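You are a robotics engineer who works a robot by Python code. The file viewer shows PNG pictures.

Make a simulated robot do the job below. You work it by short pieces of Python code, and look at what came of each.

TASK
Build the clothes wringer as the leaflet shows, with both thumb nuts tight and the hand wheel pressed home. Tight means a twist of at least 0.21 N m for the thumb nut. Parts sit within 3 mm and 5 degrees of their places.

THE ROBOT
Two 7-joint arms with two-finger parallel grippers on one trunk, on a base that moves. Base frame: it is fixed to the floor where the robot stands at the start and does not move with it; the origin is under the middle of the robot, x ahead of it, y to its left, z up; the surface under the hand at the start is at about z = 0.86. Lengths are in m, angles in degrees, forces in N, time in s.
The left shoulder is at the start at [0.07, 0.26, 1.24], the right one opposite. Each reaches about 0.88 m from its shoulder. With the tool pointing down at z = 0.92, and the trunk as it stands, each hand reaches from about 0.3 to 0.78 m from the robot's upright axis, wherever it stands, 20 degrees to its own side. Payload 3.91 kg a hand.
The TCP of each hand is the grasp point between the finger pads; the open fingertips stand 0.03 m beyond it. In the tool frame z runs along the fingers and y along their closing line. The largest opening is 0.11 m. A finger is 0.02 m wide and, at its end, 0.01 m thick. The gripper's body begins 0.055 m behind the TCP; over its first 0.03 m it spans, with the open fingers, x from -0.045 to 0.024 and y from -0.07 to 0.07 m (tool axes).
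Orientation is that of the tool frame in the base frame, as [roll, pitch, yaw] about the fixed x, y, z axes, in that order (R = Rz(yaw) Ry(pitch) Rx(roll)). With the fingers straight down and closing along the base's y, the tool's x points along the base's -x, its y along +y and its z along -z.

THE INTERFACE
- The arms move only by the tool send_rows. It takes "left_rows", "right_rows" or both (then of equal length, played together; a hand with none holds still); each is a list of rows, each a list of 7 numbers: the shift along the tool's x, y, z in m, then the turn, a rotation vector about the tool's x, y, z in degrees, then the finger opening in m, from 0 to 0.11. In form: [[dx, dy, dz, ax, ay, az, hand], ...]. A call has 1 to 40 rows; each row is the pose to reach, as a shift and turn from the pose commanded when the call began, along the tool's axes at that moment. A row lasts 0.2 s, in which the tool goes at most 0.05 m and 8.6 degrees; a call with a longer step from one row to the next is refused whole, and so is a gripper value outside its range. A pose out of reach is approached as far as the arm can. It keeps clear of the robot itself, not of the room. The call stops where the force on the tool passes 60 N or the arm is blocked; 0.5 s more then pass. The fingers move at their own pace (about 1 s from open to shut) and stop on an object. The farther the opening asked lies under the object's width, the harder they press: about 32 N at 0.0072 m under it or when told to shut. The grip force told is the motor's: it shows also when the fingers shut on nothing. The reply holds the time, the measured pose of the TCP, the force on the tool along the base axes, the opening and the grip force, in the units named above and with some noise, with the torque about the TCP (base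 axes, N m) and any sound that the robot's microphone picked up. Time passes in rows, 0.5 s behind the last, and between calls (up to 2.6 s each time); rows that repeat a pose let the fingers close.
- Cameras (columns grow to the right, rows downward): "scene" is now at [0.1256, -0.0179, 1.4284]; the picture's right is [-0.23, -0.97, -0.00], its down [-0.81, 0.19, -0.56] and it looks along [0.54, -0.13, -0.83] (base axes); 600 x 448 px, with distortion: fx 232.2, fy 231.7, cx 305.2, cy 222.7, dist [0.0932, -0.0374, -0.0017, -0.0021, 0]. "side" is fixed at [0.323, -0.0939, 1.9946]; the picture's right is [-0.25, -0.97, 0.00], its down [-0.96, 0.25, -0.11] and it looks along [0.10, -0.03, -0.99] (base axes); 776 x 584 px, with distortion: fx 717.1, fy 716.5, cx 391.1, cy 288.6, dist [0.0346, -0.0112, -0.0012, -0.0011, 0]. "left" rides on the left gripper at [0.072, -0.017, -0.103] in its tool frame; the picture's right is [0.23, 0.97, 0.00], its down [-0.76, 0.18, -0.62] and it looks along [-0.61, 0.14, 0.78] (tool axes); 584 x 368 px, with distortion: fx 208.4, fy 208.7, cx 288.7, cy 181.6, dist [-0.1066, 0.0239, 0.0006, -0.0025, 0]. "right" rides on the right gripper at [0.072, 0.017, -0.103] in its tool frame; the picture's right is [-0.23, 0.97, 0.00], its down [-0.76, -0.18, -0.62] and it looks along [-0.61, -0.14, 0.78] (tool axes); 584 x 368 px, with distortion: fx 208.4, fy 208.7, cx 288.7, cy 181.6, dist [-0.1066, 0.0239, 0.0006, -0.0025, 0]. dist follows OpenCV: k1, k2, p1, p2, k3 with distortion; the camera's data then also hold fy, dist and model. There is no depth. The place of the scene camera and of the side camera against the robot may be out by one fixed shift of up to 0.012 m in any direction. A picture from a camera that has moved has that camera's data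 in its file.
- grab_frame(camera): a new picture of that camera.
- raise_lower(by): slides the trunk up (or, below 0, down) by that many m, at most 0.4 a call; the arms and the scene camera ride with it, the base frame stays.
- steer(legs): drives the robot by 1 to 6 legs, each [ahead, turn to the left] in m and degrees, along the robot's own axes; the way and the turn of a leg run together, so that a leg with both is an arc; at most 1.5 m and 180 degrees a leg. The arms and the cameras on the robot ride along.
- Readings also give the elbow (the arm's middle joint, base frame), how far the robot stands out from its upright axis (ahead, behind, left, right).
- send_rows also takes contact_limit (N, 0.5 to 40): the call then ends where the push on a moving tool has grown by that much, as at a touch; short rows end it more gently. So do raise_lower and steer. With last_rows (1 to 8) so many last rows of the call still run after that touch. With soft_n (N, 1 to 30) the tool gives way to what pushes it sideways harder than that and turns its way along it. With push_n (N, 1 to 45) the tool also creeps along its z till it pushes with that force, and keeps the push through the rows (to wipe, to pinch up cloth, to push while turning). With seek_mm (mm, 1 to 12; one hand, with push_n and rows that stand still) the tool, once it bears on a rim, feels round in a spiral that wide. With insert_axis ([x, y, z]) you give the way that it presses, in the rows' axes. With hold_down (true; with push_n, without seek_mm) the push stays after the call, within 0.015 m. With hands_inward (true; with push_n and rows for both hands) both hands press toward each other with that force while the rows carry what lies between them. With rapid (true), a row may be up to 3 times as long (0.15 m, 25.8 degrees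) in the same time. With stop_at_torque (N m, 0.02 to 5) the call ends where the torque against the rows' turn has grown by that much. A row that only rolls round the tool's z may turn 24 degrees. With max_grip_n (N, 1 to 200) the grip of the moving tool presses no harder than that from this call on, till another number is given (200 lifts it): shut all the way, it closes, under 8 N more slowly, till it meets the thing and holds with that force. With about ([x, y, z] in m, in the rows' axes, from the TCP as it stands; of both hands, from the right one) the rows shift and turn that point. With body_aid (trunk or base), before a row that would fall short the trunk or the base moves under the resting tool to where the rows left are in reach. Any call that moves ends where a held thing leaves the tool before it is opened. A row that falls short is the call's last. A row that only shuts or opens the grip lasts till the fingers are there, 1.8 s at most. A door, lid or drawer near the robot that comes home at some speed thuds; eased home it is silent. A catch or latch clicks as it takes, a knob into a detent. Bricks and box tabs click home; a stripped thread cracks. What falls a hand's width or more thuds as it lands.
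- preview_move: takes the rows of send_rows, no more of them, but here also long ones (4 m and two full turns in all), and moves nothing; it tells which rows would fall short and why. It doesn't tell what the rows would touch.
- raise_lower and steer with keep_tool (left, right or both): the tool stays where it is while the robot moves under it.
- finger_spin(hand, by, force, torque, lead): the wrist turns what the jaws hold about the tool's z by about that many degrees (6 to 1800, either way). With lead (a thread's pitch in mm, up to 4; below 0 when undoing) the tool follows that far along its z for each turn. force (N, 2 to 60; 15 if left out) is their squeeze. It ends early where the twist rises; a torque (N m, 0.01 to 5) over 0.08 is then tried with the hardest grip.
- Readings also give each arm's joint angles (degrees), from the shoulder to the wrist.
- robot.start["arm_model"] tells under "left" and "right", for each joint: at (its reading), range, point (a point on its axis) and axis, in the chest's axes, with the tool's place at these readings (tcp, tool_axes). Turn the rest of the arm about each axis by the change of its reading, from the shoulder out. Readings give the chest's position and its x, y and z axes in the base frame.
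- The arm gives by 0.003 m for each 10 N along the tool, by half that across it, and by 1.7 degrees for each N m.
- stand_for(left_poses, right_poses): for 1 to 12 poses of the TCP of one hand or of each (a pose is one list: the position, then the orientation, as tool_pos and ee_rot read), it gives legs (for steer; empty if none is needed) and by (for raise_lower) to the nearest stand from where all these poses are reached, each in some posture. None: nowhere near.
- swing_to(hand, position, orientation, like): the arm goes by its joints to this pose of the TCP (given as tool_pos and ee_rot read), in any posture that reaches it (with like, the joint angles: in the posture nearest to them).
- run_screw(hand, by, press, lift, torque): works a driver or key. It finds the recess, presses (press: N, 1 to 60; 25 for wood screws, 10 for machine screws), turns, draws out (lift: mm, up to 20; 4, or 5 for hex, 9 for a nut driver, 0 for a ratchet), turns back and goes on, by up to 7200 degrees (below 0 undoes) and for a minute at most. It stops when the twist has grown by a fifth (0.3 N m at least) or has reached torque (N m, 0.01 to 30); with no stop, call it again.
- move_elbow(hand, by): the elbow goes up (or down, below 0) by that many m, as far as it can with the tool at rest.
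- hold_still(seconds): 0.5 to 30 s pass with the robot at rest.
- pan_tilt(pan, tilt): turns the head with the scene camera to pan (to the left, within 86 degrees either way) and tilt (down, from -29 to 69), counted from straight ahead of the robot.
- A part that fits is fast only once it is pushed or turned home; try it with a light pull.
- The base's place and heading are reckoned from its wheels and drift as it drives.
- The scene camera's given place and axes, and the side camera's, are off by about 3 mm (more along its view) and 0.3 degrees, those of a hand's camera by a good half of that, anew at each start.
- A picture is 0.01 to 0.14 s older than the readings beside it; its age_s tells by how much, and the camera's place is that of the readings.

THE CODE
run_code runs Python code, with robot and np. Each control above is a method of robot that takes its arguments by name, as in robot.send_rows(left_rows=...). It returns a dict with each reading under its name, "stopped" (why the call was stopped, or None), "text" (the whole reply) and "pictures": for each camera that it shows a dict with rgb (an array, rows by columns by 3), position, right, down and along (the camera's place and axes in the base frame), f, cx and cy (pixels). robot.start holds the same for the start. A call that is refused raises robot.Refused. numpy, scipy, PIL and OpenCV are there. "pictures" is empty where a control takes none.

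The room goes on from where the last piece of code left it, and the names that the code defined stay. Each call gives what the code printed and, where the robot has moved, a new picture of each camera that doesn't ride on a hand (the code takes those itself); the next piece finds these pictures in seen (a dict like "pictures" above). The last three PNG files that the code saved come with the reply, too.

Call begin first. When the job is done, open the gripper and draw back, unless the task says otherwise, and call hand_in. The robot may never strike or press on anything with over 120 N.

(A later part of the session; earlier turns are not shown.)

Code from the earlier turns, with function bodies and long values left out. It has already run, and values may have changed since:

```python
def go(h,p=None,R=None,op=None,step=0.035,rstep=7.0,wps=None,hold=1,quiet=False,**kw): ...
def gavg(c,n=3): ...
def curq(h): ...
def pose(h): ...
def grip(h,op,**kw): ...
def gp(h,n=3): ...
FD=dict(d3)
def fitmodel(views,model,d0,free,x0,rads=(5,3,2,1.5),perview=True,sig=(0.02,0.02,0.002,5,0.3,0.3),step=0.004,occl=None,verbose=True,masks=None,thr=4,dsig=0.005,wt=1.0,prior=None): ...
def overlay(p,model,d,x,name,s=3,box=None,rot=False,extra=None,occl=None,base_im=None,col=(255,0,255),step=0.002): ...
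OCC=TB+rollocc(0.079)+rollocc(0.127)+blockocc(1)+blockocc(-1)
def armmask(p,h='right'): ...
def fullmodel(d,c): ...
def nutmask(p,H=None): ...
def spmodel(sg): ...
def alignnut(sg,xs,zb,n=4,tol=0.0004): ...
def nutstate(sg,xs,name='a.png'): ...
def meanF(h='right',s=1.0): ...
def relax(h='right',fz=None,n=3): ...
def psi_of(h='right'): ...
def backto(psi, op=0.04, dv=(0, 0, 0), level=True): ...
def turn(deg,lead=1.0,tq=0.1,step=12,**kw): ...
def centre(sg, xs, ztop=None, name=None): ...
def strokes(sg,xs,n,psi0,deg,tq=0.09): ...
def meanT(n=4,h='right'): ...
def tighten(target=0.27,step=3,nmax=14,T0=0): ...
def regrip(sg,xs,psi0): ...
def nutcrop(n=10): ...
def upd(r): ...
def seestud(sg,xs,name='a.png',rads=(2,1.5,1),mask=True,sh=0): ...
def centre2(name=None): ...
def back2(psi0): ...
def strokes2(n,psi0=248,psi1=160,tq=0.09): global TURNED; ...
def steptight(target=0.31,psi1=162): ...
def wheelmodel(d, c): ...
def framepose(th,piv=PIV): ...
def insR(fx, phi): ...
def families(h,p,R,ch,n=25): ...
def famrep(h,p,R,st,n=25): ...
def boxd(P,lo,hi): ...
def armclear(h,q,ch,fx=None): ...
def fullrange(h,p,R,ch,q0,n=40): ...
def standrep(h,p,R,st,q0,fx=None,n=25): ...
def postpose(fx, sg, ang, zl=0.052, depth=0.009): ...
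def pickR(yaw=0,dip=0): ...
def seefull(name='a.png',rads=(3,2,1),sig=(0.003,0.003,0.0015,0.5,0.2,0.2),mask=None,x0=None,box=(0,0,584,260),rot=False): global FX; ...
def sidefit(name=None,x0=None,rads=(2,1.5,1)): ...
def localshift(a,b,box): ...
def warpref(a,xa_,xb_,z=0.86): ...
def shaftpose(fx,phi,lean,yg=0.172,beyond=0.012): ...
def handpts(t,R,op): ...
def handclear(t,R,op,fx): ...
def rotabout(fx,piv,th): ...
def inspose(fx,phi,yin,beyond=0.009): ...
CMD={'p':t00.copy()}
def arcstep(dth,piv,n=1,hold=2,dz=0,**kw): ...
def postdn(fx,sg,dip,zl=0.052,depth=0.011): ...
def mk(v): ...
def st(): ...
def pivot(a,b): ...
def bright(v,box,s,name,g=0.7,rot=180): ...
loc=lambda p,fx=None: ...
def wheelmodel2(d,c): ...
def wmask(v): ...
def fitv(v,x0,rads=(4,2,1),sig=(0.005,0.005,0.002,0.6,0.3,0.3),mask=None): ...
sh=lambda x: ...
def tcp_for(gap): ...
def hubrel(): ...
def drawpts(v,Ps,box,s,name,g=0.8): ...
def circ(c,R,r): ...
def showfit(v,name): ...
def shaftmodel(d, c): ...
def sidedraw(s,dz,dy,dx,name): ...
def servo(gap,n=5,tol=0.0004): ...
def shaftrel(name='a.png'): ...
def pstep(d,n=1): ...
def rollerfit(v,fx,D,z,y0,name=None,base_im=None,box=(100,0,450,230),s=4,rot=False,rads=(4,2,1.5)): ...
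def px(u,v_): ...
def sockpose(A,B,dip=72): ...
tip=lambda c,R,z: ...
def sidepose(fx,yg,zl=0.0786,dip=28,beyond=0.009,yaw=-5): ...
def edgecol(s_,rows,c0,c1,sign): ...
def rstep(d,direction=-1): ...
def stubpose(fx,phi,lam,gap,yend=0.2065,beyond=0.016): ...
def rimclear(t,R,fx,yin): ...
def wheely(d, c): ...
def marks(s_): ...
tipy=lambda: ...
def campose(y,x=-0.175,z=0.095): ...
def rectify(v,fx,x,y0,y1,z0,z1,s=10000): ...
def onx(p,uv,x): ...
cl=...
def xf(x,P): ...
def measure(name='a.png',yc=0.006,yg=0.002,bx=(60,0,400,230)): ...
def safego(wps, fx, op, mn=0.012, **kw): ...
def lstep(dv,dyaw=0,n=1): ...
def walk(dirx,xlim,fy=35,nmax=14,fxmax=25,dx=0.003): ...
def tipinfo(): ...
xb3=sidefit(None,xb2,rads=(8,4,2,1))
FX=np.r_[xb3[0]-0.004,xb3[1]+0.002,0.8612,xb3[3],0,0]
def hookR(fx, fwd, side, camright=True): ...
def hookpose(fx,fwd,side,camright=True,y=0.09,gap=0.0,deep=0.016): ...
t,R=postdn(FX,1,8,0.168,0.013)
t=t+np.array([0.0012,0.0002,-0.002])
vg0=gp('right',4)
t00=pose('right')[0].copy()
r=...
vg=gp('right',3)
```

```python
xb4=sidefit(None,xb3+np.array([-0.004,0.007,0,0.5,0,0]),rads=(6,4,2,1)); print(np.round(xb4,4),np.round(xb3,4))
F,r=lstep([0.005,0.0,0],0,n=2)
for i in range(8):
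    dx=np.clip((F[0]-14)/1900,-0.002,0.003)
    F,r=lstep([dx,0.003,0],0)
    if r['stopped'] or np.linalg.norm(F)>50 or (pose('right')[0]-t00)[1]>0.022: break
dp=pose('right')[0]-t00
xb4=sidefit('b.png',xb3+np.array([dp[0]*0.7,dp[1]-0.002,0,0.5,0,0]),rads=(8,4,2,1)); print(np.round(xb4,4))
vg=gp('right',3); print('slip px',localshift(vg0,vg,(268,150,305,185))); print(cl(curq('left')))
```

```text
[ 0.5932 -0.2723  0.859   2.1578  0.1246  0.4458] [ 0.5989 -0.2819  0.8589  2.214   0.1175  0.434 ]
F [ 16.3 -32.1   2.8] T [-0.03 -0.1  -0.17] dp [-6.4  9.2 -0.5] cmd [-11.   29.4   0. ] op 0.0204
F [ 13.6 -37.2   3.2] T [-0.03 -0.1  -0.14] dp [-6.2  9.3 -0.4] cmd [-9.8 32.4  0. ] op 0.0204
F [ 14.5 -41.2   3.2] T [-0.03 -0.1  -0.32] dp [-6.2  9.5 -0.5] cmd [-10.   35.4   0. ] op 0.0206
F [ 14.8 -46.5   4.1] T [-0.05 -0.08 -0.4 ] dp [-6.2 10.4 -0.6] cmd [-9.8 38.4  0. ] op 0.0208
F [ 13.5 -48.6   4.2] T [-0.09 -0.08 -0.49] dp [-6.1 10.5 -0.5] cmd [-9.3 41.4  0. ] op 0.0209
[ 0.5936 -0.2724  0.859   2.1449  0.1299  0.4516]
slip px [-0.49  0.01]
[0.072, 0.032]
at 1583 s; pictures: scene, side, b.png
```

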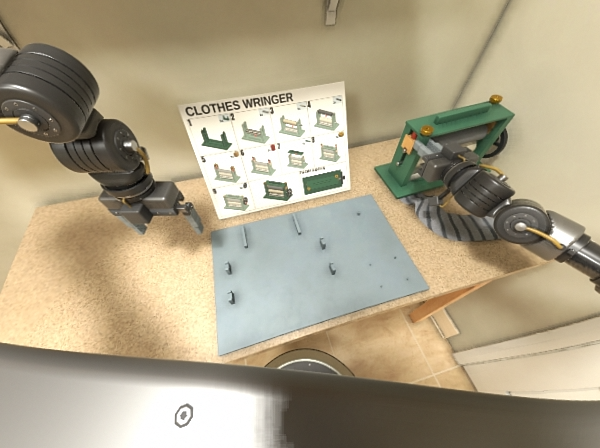

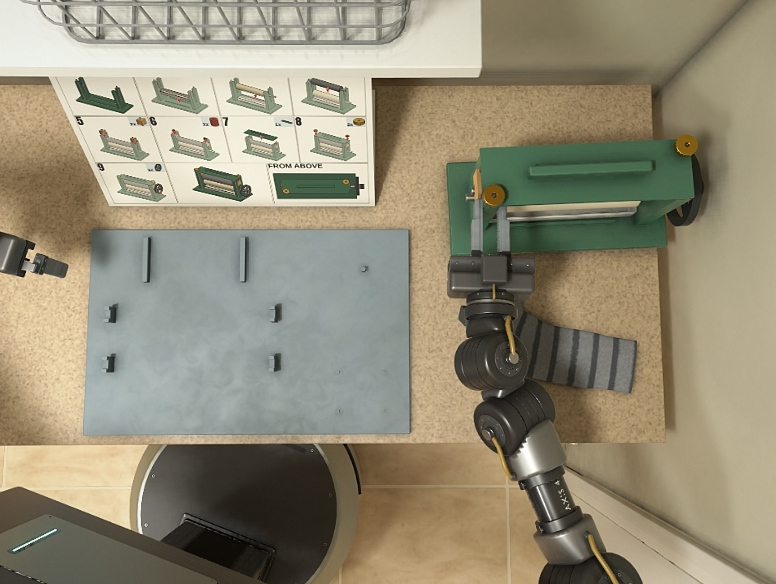

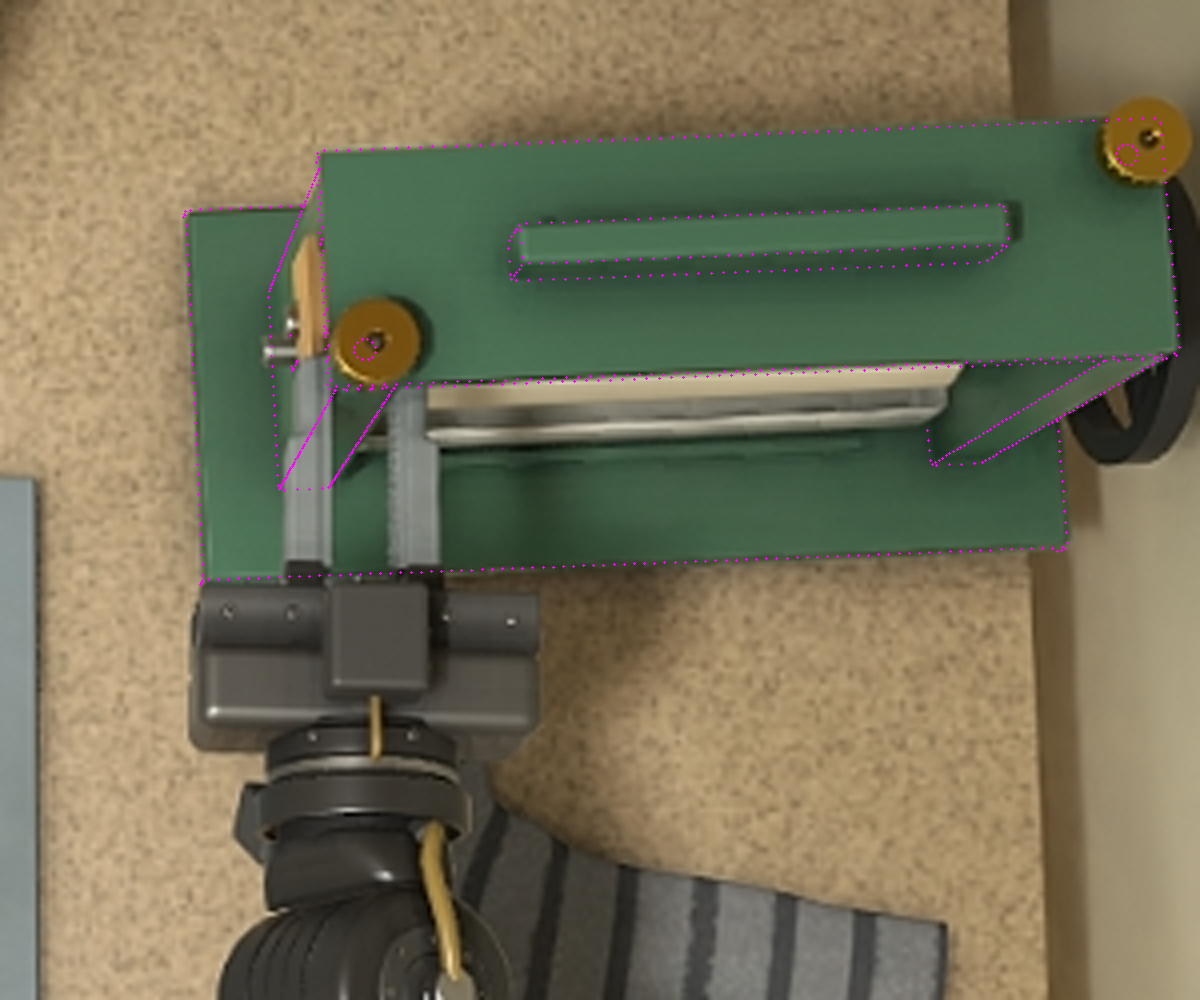

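```python
F,r=lstep([-0.002,-0.004,0],-0.3,n=2)
for i in range(10):
    dy=np.clip((40+F[1])/1500,-0.002,0.004)
    F,r=lstep([-0.002 if F[0]<29 else 0,dy,0],0)
    if r['stopped'] or np.linalg.norm(F)>51 or (pose('right')[0]-t00)[1]>0.022: break
dp=pose('right')[0]-t00
xb4=sidefit('b.png',xb3+np.array([dp[0]*0.9,dp[1]-0.001,0,0.0,0,0]),rads=(8,4,2,1)); print(np.round(xb4,4))
vg=gp('right',3); print('slip px',localshift(vg0,vg,(268,150,305,185))); print(cl(curq('left')))
```

```text
F [ 15.7 -43.1   3.3] T [-0.13 -0.15 -0.28] dp [-6.2 10.5 -0.6] cmd [-11.3  37.4   0. ] op 0.0208
F [ 18.7 -41.2   1.9] T [-0.13 -0.15 -0.39] dp [-6.3 10.4 -0.6] cmd [-13.3  35.4   0. ] op 0.0208
F [ 22.6 -40.9   3.6] T [-0.06 -0.11 -0.33] dp [-6.5 10.4 -0.7] cmd [-15.3  34.6   0. ] op 0.0208
F [ 26.  -38.9   3.6] T [-0.14 -0.17 -0.25] dp [-6.7 10.2 -0.8] cmd [-17.3  34.    0. ] op 0.0208
F [ 30.5 -39.6   3.9] T [-0.06 -0.11 -0.24] dp [-6.5 10.6 -1.2] cmd [-19.3  34.7   0. ] op 0.0203
F [ 30.6 -39.6   3.8] T [-0.11 -0.13 -0.26] dp [-6.5 10.7 -1.2] cmd [-19.3  35.    0. ] op 0.0203
F [ 31.6 -40.4   3.9] T [-0.12 -0.13 -0.26] dp [-6.8 10.7 -1.3] cmd [-19.3  35.2   0. ] op 0.0205
[ 0.5929 -0.2722  0.859   2.1755  0.1223  0.4378]
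slip px [-0.37 -0.07]
[0.071, 0.029]
at 1591 s; pictures: scene, side, b.png
```

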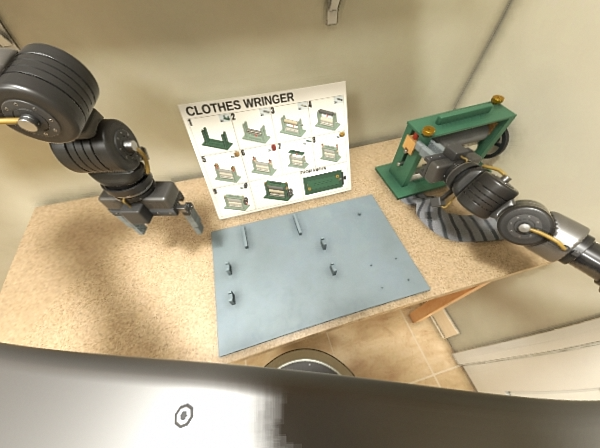

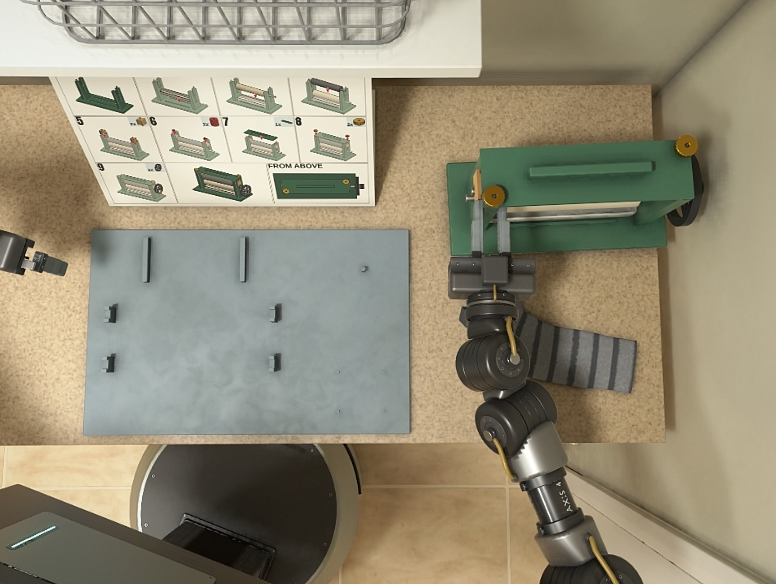

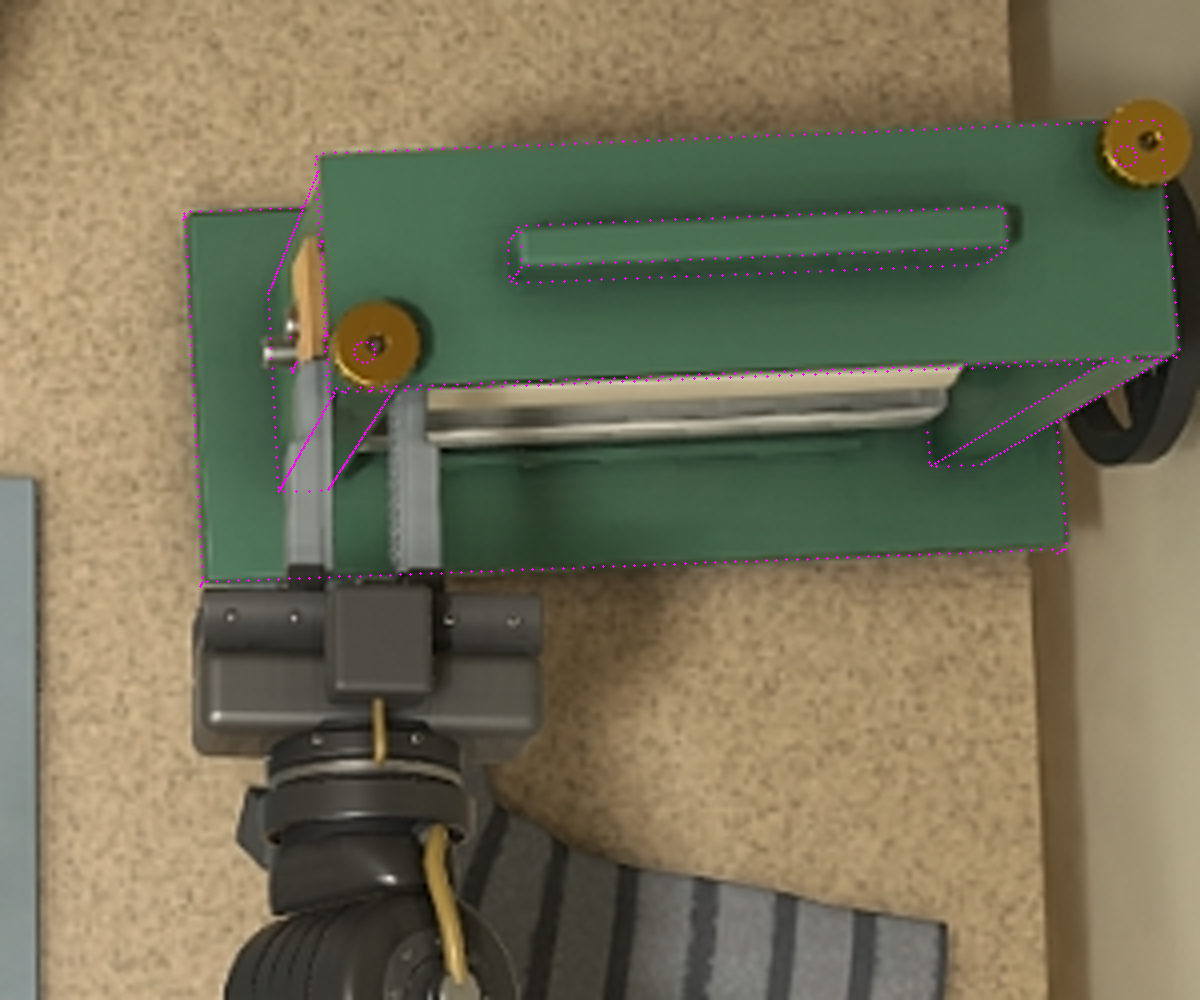

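```python
F,r=lstep([0.016,0.0,0.001],0,n=5)
for i in range(14):
    dy=np.clip((41+F[1])/1500,-0.002,0.004)
    F,r=lstep([0.002 if -F[0]<27 else 0,dy,0],0)
    dp=pose('right')[0]-t00
    if r['stopped'] or np.linalg.norm(F)>50 or dp[1]>0.022 or dp[0]>0.008: break
dp=pose('right')[0]-t00
xb4=sidefit('b.png',xb3+np.array([(dp[0]-0.006)*0.5,dp[1]-0.001,0,-np.degrees((dp[0]+0.006)/0.3),0,0]),rads=(8,4,2,1)); print(np.round(xb4,4))
vg=gp('right',3); print('slip px',localshift(vg0,vg,(268,150,305,185))); print(cl(curq('left')))
```

```text
F [ -1.4 -40.3   2.1] T [-0.01 -0.02 -0.51] dp [-6.7 11.2 -0.7] cmd [-3.3 35.2  1. ] op 0.0207
F [ -2.6 -39.2   3.4] T [-0.1   0.06 -0.51] dp [-6.7 11.2 -0.7] cmd [-1.3 35.7  1. ] op 0.0207
F [ -7.  -41.1   3. ] T [-0.06  0.1  -0.48] dp [-6.5 11.4 -0.5] cmd [ 0.7 36.9  1. ] op 0.0208
F [-11.7 -40.1   2.5] T [-0.08  0.09 -0.55] dp [-6.3 11.5 -0.5] cmd [ 2.7 36.8  1. ] op 0.0208
F [-14.8 -41.5   2.2] T [-0.09  0.06 -0.55] dp [-5.8 10.6 -0.2] cmd [ 4.7 37.5  1. ] op 0.0208
F [-14.2 -36.4   1.9] T [-0.05  0.02 -0.58] dp [-1.8 15.2 -0.8] cmd [ 6.7 37.1  1. ] op 0.0205
F [-17.7 -40.2   2.2] T [-0.05  0.04 -0.56] dp [-1.7 15.3 -0.7] cmd [ 8.7 40.2  1. ] op 0.0205
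F [-20.8 -41.8   1.9] T [-0.08  0.05 -0.61] dp [-1.4 15.5 -0.6] cmd [10.7 40.7  1. ] op 0.0205
F [-24.8 -40.4   0.1] T [-0.04  0.02 -0.72] dp [-1.  15.7 -0.7] cmd [12.7 40.2  1. ] op 0.0205
F [-10.9 -32.1   3.2] T [ 0.03 -0.   -0.51] dp [ 6.9 21.5  1.7] cmd [14.7 40.5  1. ] op 0.0199
F [-12.4 -39.    4.1] T [ 0.01 -0.03 -0.41] dp [ 7.1 21.7  1.8] cmd [16.7 44.5  1. ] op 0.0199
F [-15.3 -39.5   2.6] T [ 0.01 -0.04 -0.5 ] dp [ 7.2 21.7  1.9] cmd [18.7 45.9  1. ] op 0.0199
F [-18.2 -41.    2.2] T [-0.01 -0.02 -0.54] dp [ 7.4 21.9  1.9] cmd [20.7 46.9  1. ] op 0.0199
F [-14.8 -33.7   3.1] T [ 0.   -0.01 -0.85] dp [13.1 27.1  1.8] cmd [22.7 46.8  1. ] op 0.0197
[ 0.6019 -0.2583  0.859  -2.5401  0.1052  0.4704]
slip px [-0.28  0.26]
[0.068, 0.038]
at 1609 s; pictures: scene, side, b.png
```

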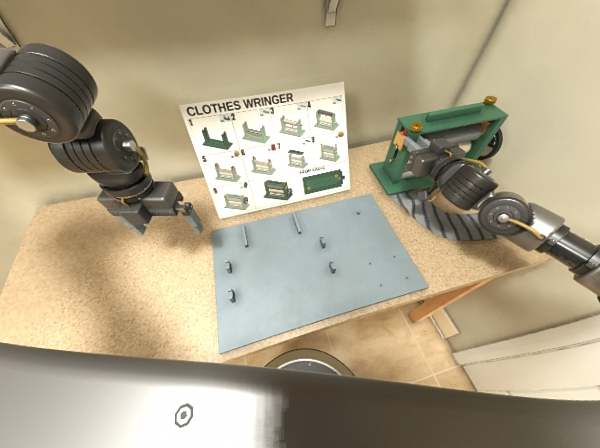

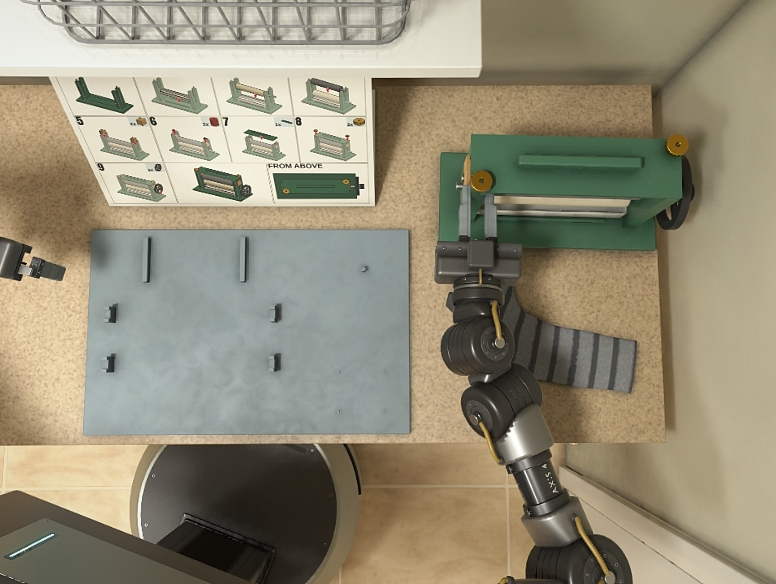

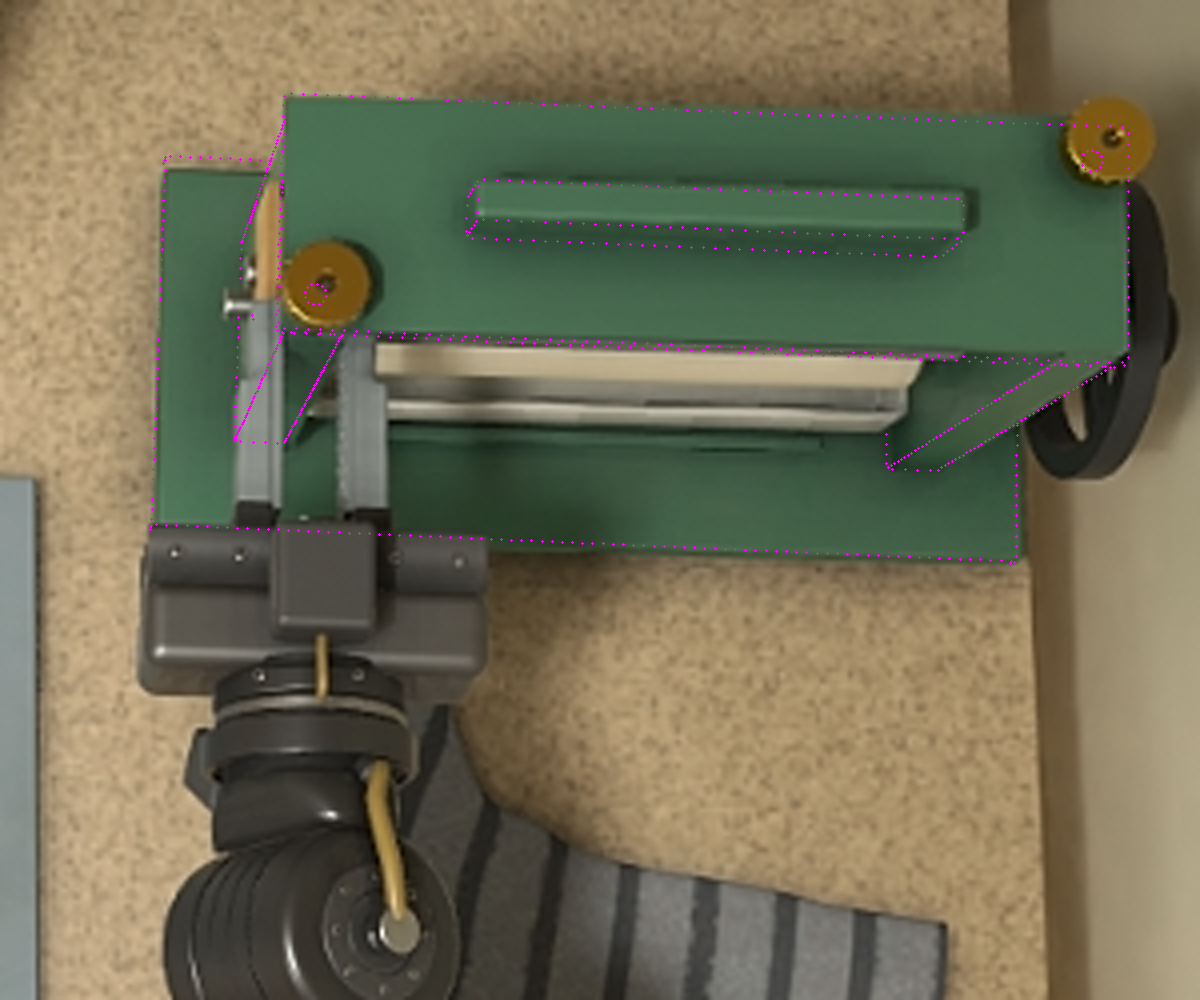

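```python
F,r=lstep([-0.007,0.0,0.0],-1.5,n=3)
F,r=lstep([F[0]*0.0005,0.0,0.0],0,n=1)
xb4=sidefit('b.png',np.array([0.600,-0.258,0.859,-1.3,0.1,0.45]),rads=(8,4,2,1)); print(np.round(xb4,4))
```

```text
F [ -0.1 -33.4   4.2] T [-0.01  0.08 -0.3 ] dp [12.7 27.4  1.4] cmd [15.7 46.8  1. ] op 0.0197
F [ -0.3 -33.5   4.2] T [-0.05  0.05 -0.21] dp [12.7 27.4  1.4] cmd [15.6 46.8  1. ] op 0.0197
[ 0.6015 -0.2582  0.859  -2.349   0.0956  0.4877]
at 1612 s; pictures: scene, side, b.png
```

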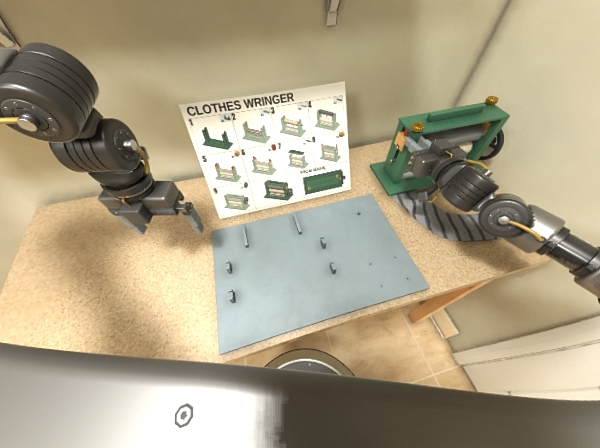

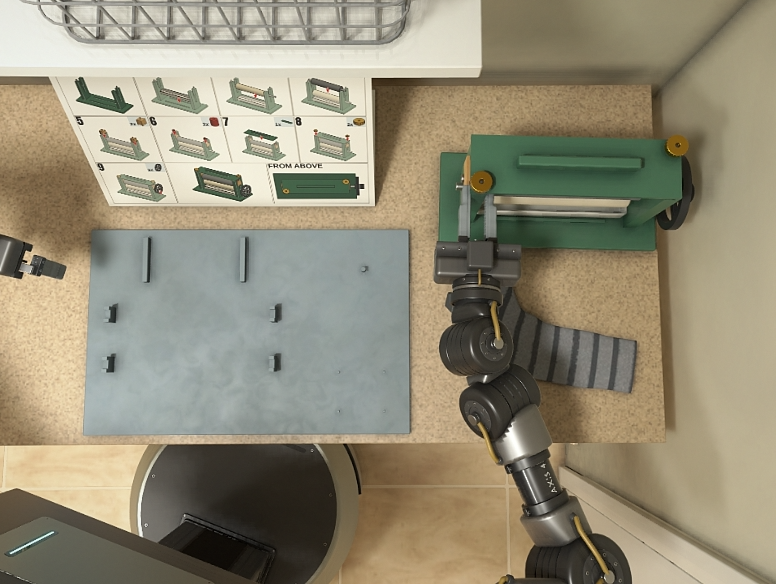

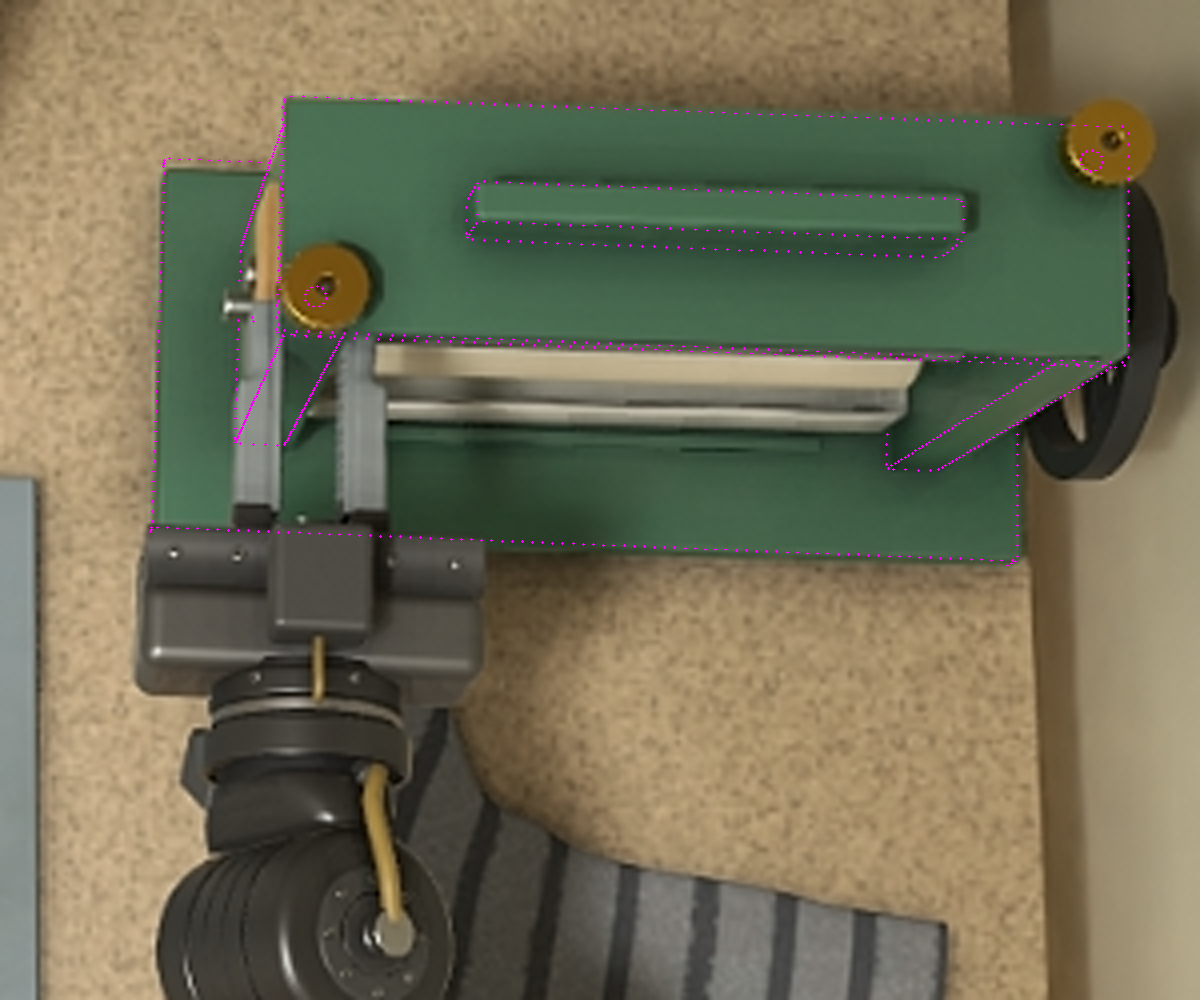

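```python
def sidefit2(name,x0,rads=(6,4,2,1),box=(400,110,720,360)):
    p=gavg('side',5); d,X=fitmodel([p],fullmodel,FD,[],x0,rads=rads,masks=[armmask(p)],occl=OCC,sig=(0.01,0.01,0.002,3,2,2),step=0.003,verbose=False)
    if name: overlay(p,fullmodel,FD,X[0],name,4,box=box,occl=OCC,step=0.004)
    return X[0]
xb5=sidefit2('b.png',np.array([0.598,-0.258,0.859,-1.6,1.0,0.45])); print(np.round(xb5,4))
xb5=sidefit2('b.png',np.array([0.598,-0.258,0.859,-1.6,0.1,1.5])); print(np.round(xb5,4))
bright(gavg('scene',5),(350,80,530,250),6,'a.png',0.8,0)
vg=gp('right',4); bright(vg,(0,0,584,368),2,'c.png',0.7,180)
```

```text
[ 0.5977 -0.2579  0.8588 -1.9886  0.2073  1.8943]
[ 0.5976 -0.2579  0.8588 -1.9782  0.2079  1.9167]
at 1612 s; pictures: b.png, a.png, c.png
```

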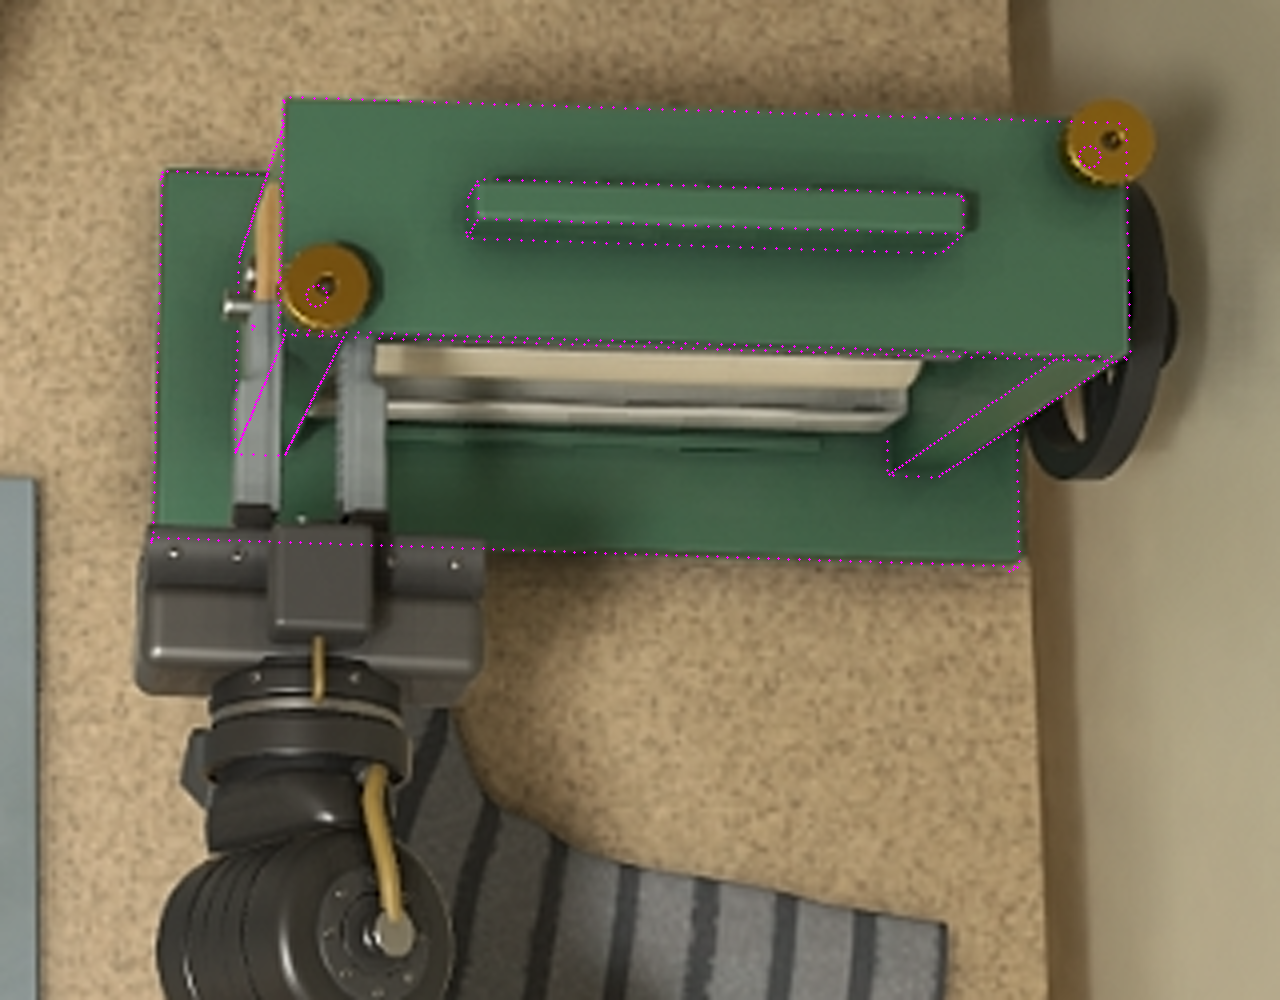

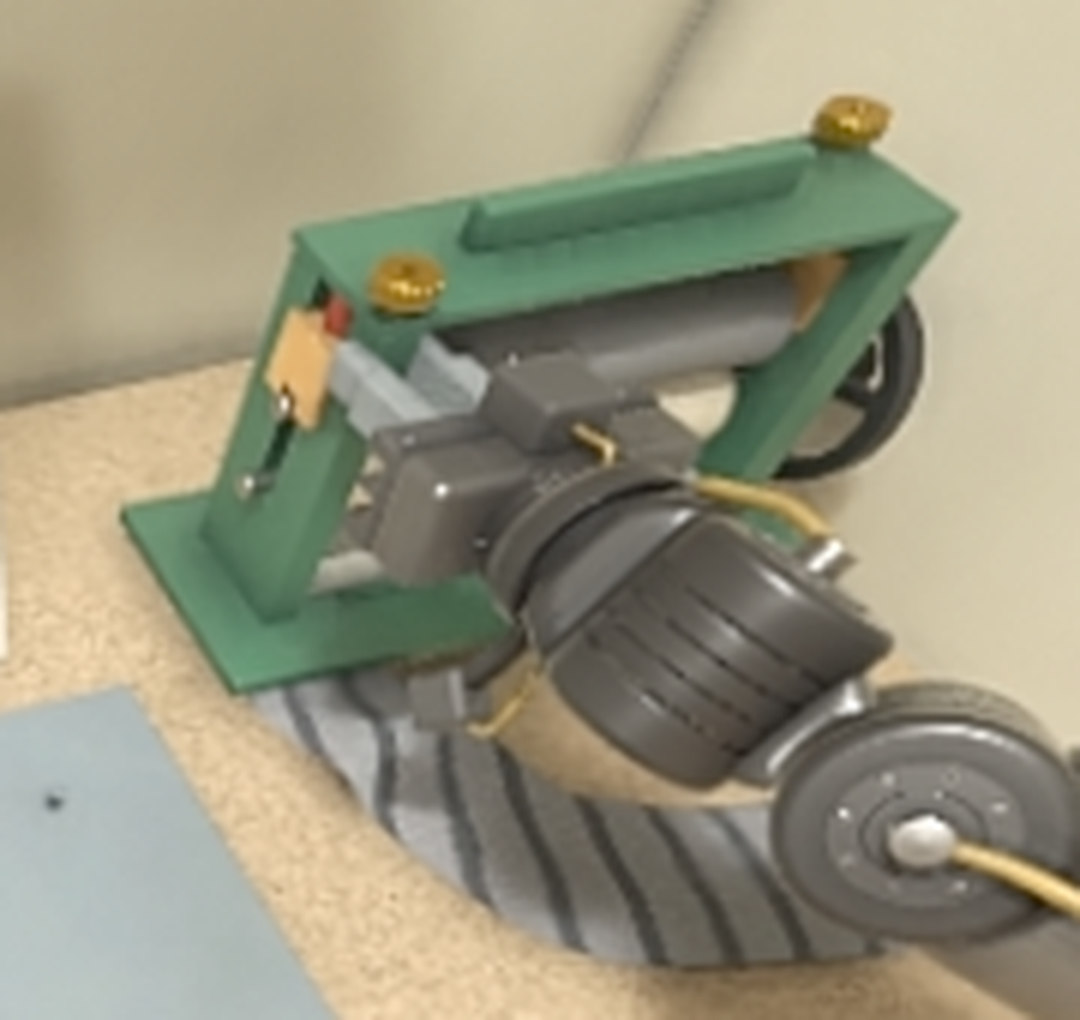

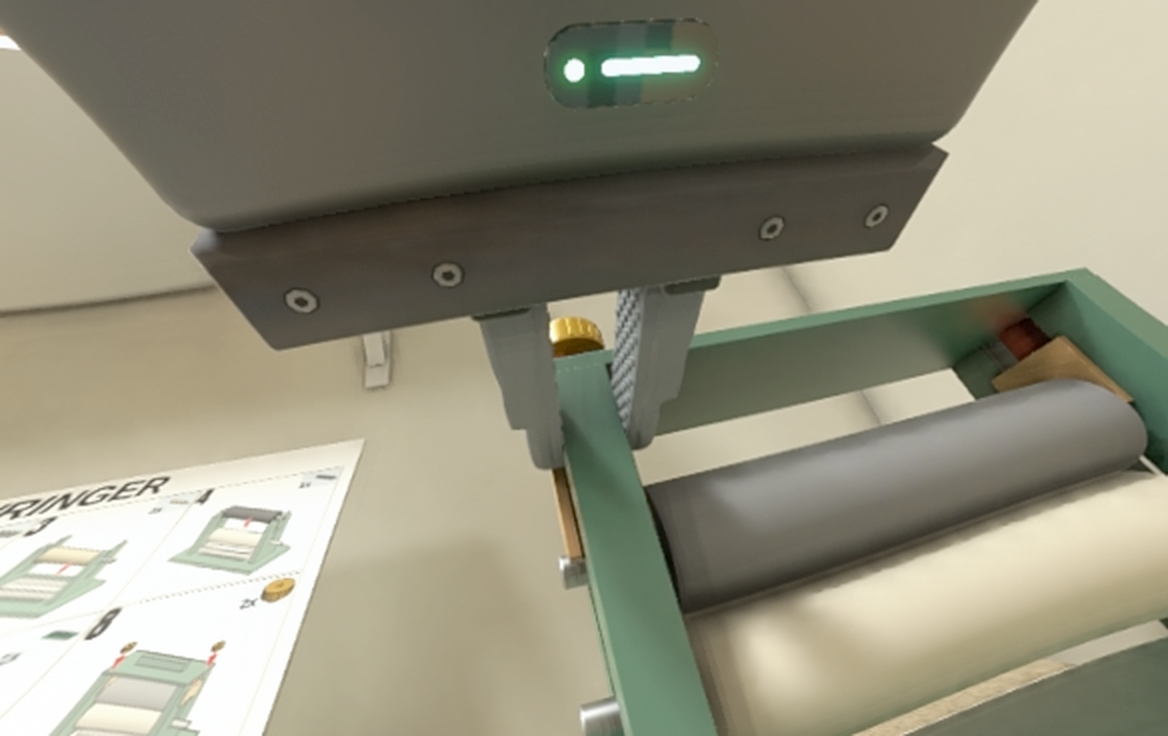

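```python
p1=pose('right')[0].copy()
for i in range(16):
    dy=np.clip((40+F[1])/1500,-0.002,0.004)
    F,r=lstep([-0.002 if F[0]<27 else 0,dy,0],0)
    dp=pose('right')[0]-p1
    if r['stopped'] or np.linalg.norm(F)>49 or dp[1]>0.012 or dp[0]<-0.009: break
xb6=sidefit2('b.png',xb5+np.array([dp[0]*0.5,dp[1],0,-np.degrees(dp[0]/0.3)*0.5,0,0]),rads=(8,4,2,1)); print(np.round(xb6,4))
vg=gp('right',3); print('slip px',localshift(vg0,vg,(268,150,305,185))); print(cl(curq('left')))
```

```text
F [  4.1 -38.9   2.3] T [-0.09  0.04 -0.28] dp [13.6 28.3  0.5] cmd [13.6 50.8  1. ] op 0.0197
F [  9.5 -40.1   2.9] T [-0.09  0.01 -0.26] dp [13.3 28.3  0.4] cmd [11.6 51.6  1. ] op 0.0197
F [ 12.2 -39.2   3. ] T [-0.09 -0.01 -0.21] dp [13.1 28.3  0.4] cmd [ 9.6 51.5  1. ] op 0.0197
F [ 16.4 -40.3   2.9] T [-0.1  -0.06 -0.24] dp [12.4 28.4  1. ] cmd [ 7.6 52.1  1. ] op 0.0197
F [ 10.3 -35.    3.4] T [ 0.1  -0.16 -0.31] dp [ 7.  30.4  0.4] cmd [ 5.6 51.9  1. ] op 0.02
F [ 14.9 -39.6   3.5] T [ 0.1  -0.2  -0.22] dp [ 6.8 30.5  0.3] cmd [ 3.6 55.2  1. ] op 0.02
F [ 16.2 -40.9   3.3] T [ 0.07 -0.19 -0.21] dp [ 6.6 30.5  0.3] cmd [ 1.6 55.4  1. ] op 0.02
F [ 20.6 -40.2   3.2] T [ 0.1  -0.17 -0.2 ] dp [ 6.4 30.5  0.3] cmd [-0.4 54.8  1. ] op 0.0198
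F [ 23.6 -39.3   3.5] T [ 0.04 -0.19 -0.28] dp [ 6.4 32.  -0.6] cmd [-2.4 54.6  1. ] op 0.0199
F [ 18.3 -32.    3.2] T [ 0.08 -0.15 -0.17] dp [ 0.8 36.  -0.1] cmd [-4.4 55.1  1. ] op 0.02
[ 0.5919 -0.247   0.8589 -1.0815  0.8279  0.6844]
slip px [-0.29  0.21]
[0.068, 0.034]
at 1623 s; pictures: scene, side, b.png
```

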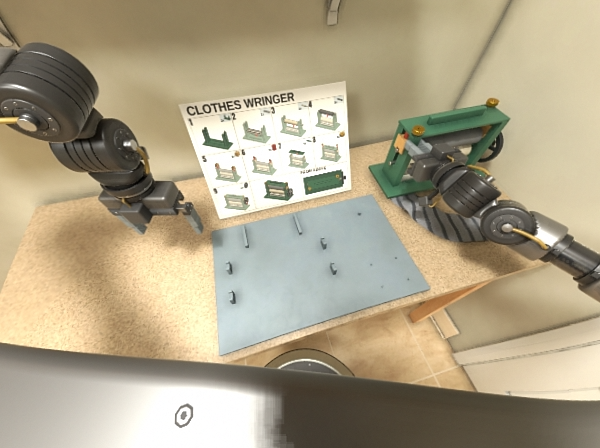

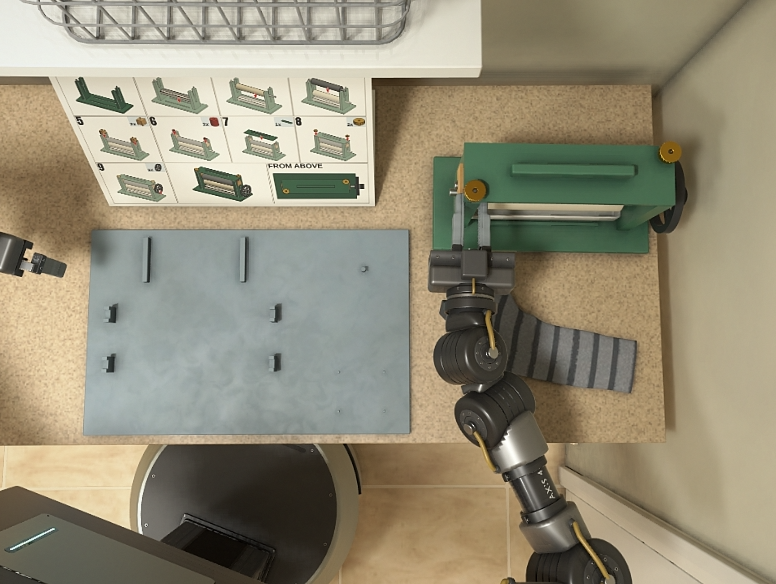

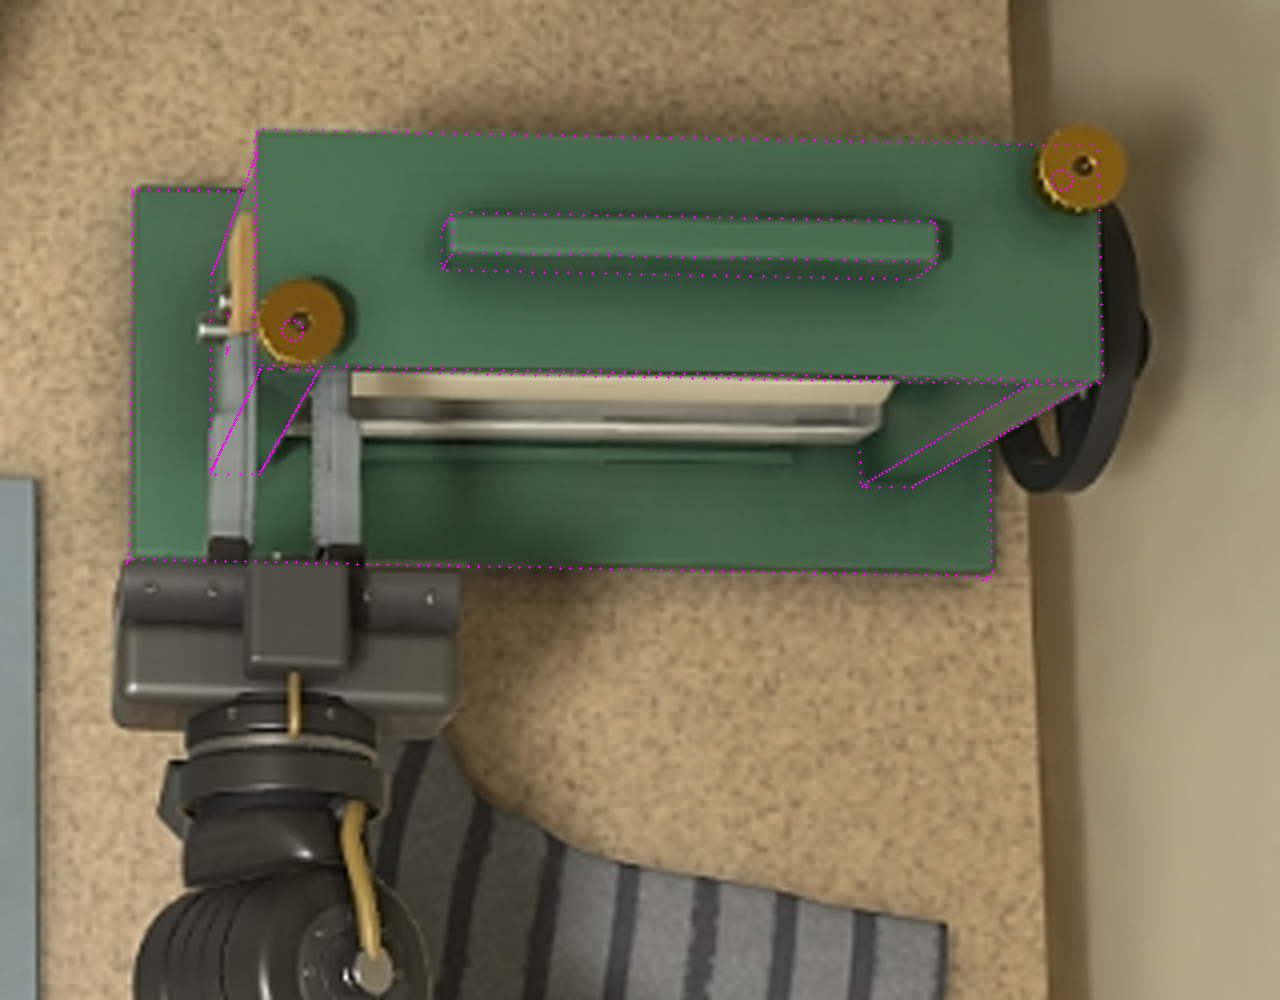

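```python
F,r=lstep([0.005,-0.010,0.0005],0,n=4)
F,r=lstep([F[0]*0.0005,F[1]*0.00055,F[2]*0.0004],0,n=3)
F,r=lstep([F[0]*0.0005,F[1]*0.00055,F[2]*0.0004],0,n=1)
xb6=sidefit2('b.png',xb6,rads=(4,2,1)); print(np.round(xb6,4))
```

```text
F [  8.2 -16.7   0.8] T [ 0.17 -0.11 -0.19] dp [ 0.9 35.6  0.2] cmd [ 0.6 45.1  1.5] op 0.0198
F [-0.9 -1.2 -0.7] T [ 0.13 -0.12 -0.32] dp [ 1.6 35.6  0.9] cmd [ 4.7 35.9  1.8] op 0.0198
F [-0.7  0.5 -0.2] T [ 0.29 -0.13 -0.26] dp [ 1.5 35.5  0.9] cmd [ 4.3 35.3  1.5] op 0.0198
[ 0.5922 -0.2469  0.8596 -1.1949  0.8546  0.6255]
at 1628 s; pictures: scene, side, b.png
```

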